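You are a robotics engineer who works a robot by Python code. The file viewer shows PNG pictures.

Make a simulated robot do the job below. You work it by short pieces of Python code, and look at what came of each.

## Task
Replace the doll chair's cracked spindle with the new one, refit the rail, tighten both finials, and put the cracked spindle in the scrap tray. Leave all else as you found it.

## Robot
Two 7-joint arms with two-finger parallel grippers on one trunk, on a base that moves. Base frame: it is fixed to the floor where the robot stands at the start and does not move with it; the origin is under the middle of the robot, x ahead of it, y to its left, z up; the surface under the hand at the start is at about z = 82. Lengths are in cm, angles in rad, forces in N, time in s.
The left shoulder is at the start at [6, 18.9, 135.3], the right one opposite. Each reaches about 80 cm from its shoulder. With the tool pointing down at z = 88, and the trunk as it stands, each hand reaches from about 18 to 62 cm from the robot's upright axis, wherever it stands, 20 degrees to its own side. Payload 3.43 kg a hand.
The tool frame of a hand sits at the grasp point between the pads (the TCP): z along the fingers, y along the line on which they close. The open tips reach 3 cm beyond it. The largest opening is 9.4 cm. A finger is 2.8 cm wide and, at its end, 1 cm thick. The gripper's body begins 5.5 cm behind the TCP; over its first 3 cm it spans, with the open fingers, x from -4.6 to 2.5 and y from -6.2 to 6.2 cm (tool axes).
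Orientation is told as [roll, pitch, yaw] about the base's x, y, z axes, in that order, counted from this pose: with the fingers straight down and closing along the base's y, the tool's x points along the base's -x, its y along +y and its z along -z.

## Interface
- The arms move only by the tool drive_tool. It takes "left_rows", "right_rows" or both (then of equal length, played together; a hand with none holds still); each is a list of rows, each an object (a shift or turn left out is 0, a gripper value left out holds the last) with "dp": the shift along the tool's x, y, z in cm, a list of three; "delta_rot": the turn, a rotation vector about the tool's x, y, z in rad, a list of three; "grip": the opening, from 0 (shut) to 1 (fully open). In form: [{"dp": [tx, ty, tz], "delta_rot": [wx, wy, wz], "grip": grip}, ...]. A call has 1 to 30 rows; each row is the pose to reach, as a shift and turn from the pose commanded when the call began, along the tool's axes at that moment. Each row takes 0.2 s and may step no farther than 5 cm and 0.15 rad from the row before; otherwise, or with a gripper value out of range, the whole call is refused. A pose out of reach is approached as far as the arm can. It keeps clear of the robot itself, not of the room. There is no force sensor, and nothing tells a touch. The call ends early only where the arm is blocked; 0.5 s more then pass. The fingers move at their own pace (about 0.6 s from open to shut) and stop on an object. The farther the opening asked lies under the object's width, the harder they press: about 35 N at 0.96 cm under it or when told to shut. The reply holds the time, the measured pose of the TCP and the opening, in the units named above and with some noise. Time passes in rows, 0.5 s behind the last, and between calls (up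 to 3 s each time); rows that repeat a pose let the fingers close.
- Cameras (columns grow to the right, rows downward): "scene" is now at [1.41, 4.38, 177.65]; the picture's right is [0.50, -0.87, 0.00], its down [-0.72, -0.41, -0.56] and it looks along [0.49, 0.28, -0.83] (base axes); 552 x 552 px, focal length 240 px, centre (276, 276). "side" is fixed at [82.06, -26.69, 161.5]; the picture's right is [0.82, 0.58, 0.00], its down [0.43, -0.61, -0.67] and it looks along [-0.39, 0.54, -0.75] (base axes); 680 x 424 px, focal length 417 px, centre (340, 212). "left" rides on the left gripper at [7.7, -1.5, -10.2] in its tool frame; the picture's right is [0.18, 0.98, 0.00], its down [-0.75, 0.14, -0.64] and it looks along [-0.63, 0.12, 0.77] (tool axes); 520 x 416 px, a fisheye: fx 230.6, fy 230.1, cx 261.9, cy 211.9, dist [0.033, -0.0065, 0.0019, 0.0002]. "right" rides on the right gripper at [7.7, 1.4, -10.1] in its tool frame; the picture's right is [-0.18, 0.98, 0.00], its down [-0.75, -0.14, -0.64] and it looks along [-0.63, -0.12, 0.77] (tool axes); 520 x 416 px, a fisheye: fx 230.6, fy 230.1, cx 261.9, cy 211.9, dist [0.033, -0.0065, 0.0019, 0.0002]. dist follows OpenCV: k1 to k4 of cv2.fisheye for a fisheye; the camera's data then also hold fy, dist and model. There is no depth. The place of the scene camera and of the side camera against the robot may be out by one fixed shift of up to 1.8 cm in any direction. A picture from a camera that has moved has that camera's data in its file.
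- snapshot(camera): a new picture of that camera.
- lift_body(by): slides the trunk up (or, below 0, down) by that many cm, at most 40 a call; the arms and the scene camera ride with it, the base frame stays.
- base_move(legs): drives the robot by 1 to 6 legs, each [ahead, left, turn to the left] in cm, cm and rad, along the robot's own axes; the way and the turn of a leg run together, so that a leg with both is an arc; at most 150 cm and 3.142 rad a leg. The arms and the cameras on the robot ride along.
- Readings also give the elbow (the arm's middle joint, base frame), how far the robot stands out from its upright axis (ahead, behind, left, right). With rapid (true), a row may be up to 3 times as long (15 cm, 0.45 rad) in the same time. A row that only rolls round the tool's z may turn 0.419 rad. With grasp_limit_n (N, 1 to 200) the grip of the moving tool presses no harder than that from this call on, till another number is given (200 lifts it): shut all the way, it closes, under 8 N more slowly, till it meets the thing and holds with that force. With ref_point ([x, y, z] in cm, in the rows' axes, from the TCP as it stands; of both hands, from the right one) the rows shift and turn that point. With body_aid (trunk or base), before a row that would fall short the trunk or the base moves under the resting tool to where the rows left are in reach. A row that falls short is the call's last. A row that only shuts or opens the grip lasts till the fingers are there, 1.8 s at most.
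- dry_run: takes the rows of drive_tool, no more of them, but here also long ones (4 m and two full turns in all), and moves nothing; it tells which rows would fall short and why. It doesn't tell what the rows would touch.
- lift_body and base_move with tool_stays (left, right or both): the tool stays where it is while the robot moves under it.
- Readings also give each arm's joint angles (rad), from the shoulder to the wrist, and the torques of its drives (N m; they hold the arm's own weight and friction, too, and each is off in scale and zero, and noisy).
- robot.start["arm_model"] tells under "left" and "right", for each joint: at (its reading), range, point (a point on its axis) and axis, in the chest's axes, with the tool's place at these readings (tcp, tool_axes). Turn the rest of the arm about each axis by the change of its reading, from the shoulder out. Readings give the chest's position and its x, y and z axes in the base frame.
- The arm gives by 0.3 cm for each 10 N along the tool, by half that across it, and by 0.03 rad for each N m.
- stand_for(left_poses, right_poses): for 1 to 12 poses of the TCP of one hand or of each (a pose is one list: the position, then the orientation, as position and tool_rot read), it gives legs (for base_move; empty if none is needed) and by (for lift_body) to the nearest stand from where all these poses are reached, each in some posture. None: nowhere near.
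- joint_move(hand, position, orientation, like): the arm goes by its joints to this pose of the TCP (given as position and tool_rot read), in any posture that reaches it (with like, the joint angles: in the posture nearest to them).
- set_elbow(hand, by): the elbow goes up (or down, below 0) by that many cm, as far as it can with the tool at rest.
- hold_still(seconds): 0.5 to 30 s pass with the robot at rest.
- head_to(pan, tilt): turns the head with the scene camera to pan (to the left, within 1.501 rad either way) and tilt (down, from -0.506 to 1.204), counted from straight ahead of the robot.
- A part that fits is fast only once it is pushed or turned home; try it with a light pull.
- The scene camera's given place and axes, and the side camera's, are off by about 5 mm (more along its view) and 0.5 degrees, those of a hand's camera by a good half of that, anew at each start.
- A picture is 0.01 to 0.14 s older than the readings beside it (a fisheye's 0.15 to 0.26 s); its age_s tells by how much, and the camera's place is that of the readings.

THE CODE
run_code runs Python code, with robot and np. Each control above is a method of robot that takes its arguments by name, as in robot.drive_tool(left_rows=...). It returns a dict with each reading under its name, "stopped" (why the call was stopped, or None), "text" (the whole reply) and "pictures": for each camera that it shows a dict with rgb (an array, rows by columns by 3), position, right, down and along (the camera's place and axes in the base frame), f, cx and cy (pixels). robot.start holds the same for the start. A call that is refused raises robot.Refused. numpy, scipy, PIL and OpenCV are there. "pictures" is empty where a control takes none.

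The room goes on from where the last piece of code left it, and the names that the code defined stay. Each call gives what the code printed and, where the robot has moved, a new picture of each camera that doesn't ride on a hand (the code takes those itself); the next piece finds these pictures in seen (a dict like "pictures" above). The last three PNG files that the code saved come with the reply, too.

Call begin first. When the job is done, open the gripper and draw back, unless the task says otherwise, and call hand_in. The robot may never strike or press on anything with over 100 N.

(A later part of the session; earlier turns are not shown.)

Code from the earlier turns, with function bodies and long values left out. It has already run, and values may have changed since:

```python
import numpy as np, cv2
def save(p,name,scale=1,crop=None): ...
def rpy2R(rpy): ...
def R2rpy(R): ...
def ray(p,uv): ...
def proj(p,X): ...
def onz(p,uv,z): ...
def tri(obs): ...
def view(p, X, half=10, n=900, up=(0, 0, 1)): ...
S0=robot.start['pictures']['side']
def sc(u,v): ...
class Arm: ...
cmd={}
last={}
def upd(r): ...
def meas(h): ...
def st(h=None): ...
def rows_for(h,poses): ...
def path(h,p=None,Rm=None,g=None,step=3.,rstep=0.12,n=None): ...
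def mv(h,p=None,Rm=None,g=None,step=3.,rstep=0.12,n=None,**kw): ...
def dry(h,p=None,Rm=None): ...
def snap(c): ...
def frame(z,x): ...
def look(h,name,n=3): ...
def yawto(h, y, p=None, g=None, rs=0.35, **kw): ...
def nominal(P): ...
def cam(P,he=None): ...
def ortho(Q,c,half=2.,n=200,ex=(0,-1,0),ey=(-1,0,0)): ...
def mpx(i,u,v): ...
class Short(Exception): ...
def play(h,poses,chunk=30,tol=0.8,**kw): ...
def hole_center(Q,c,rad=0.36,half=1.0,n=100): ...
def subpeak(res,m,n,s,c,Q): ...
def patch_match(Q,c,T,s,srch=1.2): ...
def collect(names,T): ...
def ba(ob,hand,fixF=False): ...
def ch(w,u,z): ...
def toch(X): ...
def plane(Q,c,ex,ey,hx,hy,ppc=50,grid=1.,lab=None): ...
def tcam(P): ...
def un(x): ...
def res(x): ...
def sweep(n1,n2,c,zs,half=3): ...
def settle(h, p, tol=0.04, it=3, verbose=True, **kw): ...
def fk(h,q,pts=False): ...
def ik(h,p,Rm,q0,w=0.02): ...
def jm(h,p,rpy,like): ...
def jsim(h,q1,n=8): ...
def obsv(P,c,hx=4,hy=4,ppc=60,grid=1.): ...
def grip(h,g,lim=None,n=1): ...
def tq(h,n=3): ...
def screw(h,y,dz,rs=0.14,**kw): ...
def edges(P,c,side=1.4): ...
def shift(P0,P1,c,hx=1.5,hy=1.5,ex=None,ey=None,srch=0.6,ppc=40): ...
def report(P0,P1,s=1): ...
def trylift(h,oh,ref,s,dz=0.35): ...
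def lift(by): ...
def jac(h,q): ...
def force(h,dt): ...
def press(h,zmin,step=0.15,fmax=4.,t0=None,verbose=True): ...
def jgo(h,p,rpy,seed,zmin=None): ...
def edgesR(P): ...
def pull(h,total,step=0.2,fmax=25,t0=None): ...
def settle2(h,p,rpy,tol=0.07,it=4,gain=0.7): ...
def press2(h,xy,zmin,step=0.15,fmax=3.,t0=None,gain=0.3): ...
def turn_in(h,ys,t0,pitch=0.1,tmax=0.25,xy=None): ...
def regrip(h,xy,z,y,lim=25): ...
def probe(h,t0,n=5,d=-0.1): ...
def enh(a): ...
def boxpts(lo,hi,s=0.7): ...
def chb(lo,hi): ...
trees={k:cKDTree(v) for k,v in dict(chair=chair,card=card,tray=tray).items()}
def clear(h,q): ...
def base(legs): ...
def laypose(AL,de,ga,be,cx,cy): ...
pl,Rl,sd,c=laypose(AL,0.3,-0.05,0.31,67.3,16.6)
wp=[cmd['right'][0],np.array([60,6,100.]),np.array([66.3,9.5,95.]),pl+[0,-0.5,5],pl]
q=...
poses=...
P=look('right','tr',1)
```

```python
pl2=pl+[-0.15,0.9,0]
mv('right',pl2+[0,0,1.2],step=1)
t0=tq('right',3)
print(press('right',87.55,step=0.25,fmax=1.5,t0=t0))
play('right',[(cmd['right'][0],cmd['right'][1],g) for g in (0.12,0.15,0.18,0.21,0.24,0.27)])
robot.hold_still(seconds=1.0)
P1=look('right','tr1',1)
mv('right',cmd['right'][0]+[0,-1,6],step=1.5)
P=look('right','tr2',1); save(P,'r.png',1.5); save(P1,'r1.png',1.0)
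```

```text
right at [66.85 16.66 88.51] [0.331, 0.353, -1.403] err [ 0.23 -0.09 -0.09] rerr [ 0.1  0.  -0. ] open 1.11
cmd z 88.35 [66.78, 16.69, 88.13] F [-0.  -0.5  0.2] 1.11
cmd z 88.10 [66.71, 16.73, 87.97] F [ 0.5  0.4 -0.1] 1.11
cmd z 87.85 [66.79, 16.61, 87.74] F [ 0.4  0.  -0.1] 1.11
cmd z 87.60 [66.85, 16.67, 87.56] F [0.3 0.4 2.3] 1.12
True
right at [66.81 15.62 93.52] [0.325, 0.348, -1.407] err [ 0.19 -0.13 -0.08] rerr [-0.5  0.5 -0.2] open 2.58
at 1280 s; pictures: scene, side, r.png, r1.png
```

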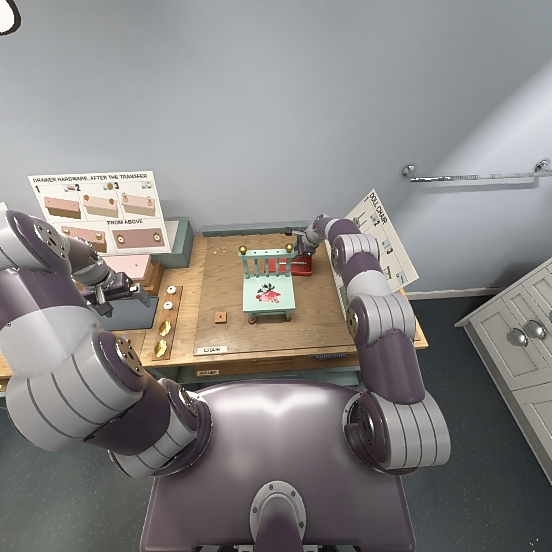

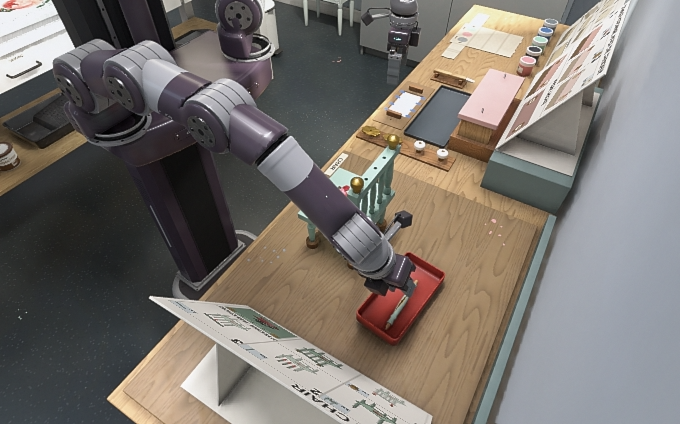

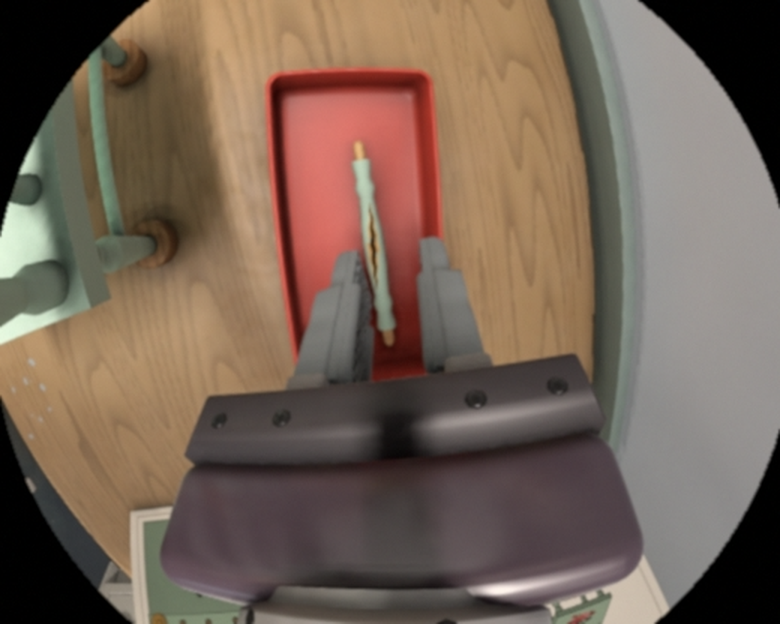

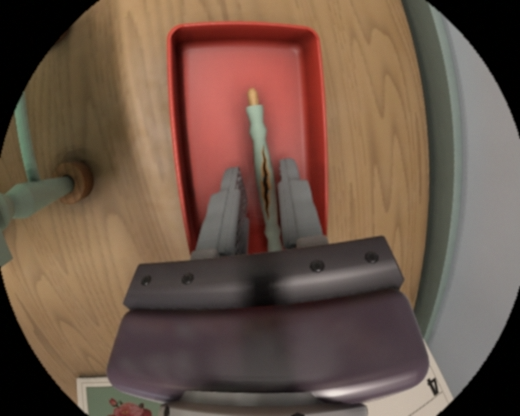

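```python
for w in (wp[2],wp[1],np.array([50,5,103.])): mv('right',w,Rl,step=2)
lift(13)
mv('right',(40,3,118),(0,0,0),g=1)
mv('left',(32,60,121),(0,0,0),g=1)
robot.hold_still(seconds=3)
Pf=snap('side')
a=S0['rgb'][100:370,270:540]; b=Pf['rgb'][100:370,270:540]
save(np.hstack([a,b]),'v.png',2.8)
d=np.abs(S0['rgb'].astype(float)/S0['rgb'][250:400,420:500].mean()-Pf['rgb'].astype(float)/Pf['rgb'][250:400,420:500].mean()).mean(2)
save(np.clip(d*400,0,255).astype(np.uint8),'d.png',1.5); st()
```

```text
right at [66.54  9.37 94.81] [0.327, 0.351, -1.405] err [ 0.24 -0.13 -0.19] rerr [-0.2  0.4 -0.1] open 2.58
right at [60.15  5.83 99.93] [0.328, 0.35, -1.404] err [ 0.15 -0.17 -0.07] rerr [-0.3  0.2 -0. ] open 2.58
right at [ 50.19   4.88 102.78] [0.325, 0.348, -1.408] err [ 0.19 -0.12 -0.22] rerr [-0.5  0.5 -0.3] open 2.58
trunk [-92.2, 6.8] None
right at [ 39.92   2.98 118.16] [0.0, 0.001, 0.0] err [-0.08 -0.02  0.16] rerr [0.  0.1 0. ] open 9.36
left at [ 31.82  60.09 121.1 ] [0.001, -0.005, -0.002] err [-0.18  0.09  0.1 ] rerr [ 0.1 -0.5 -0.2] open 9.35
left [31.82, 60.09, 121.1] [0.001, -0.005, -0.002] open 9.35 q [0.602, -0.035, 0.716, 1.808, 0.002, 0.648, -0.609] tq [-0.13, -8.43, -8.59, -4.16, 0.05, -0.07, -0.11] elb [15.7, 49.17, 160.96]
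right [39.97, 2.81, 118.23] [0.0, 0.001, -0.002] open 9.36 q [0.051, 0.182, 0.578, 1.817, 0.002, 0.567, -0.047] tq [0.39, -12.71, -6.4, -3.65, 0.09, 0.02, -0.07] elb [22.22, 3.55, 159.82]
at 1294 s; pictures: scene, side, v.png, d.png
```

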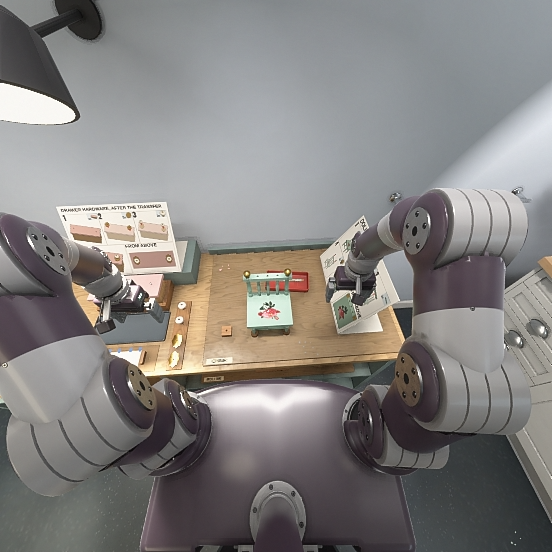

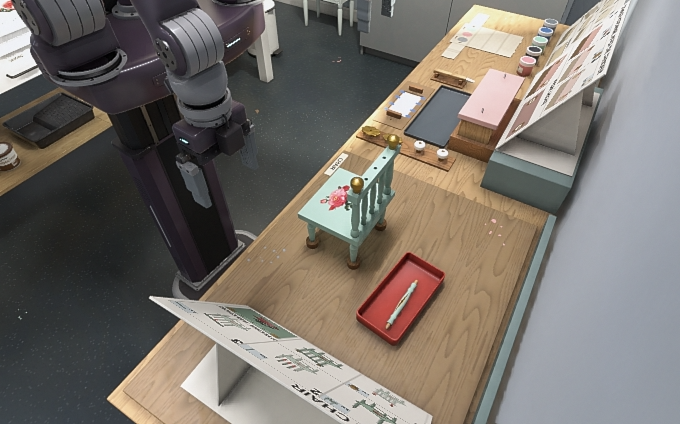

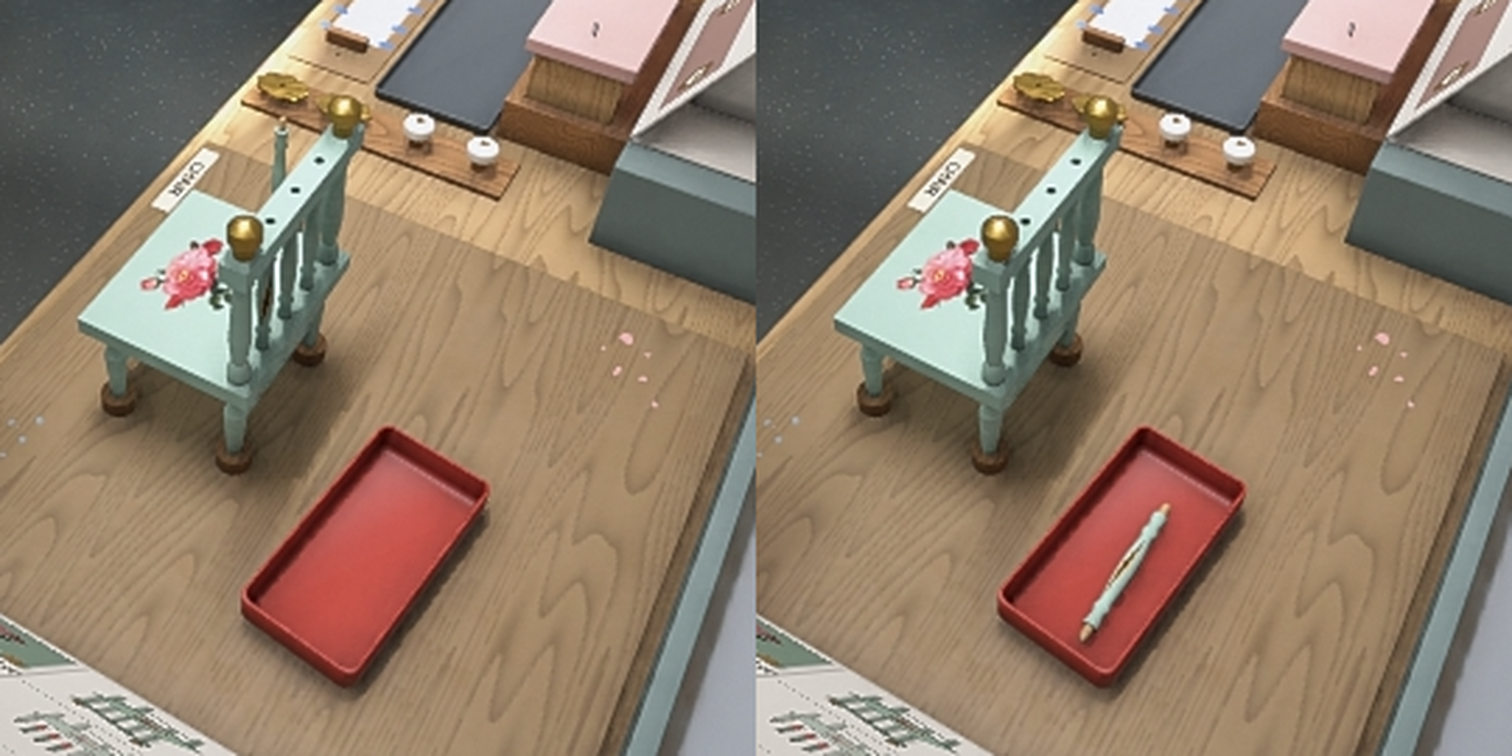

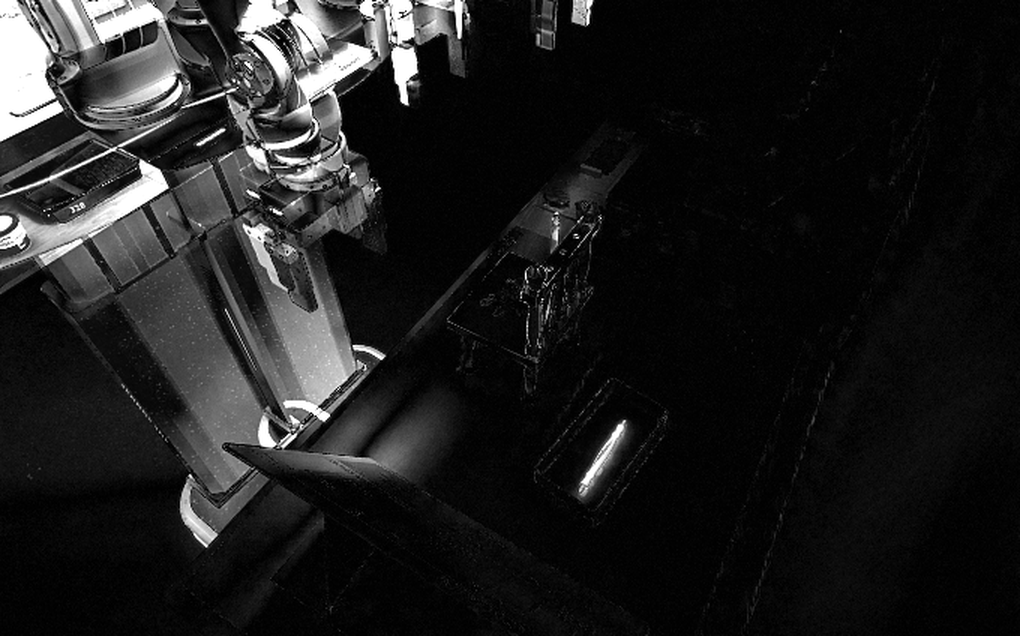

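Request:
hand_in()

```text
Handed in.
```

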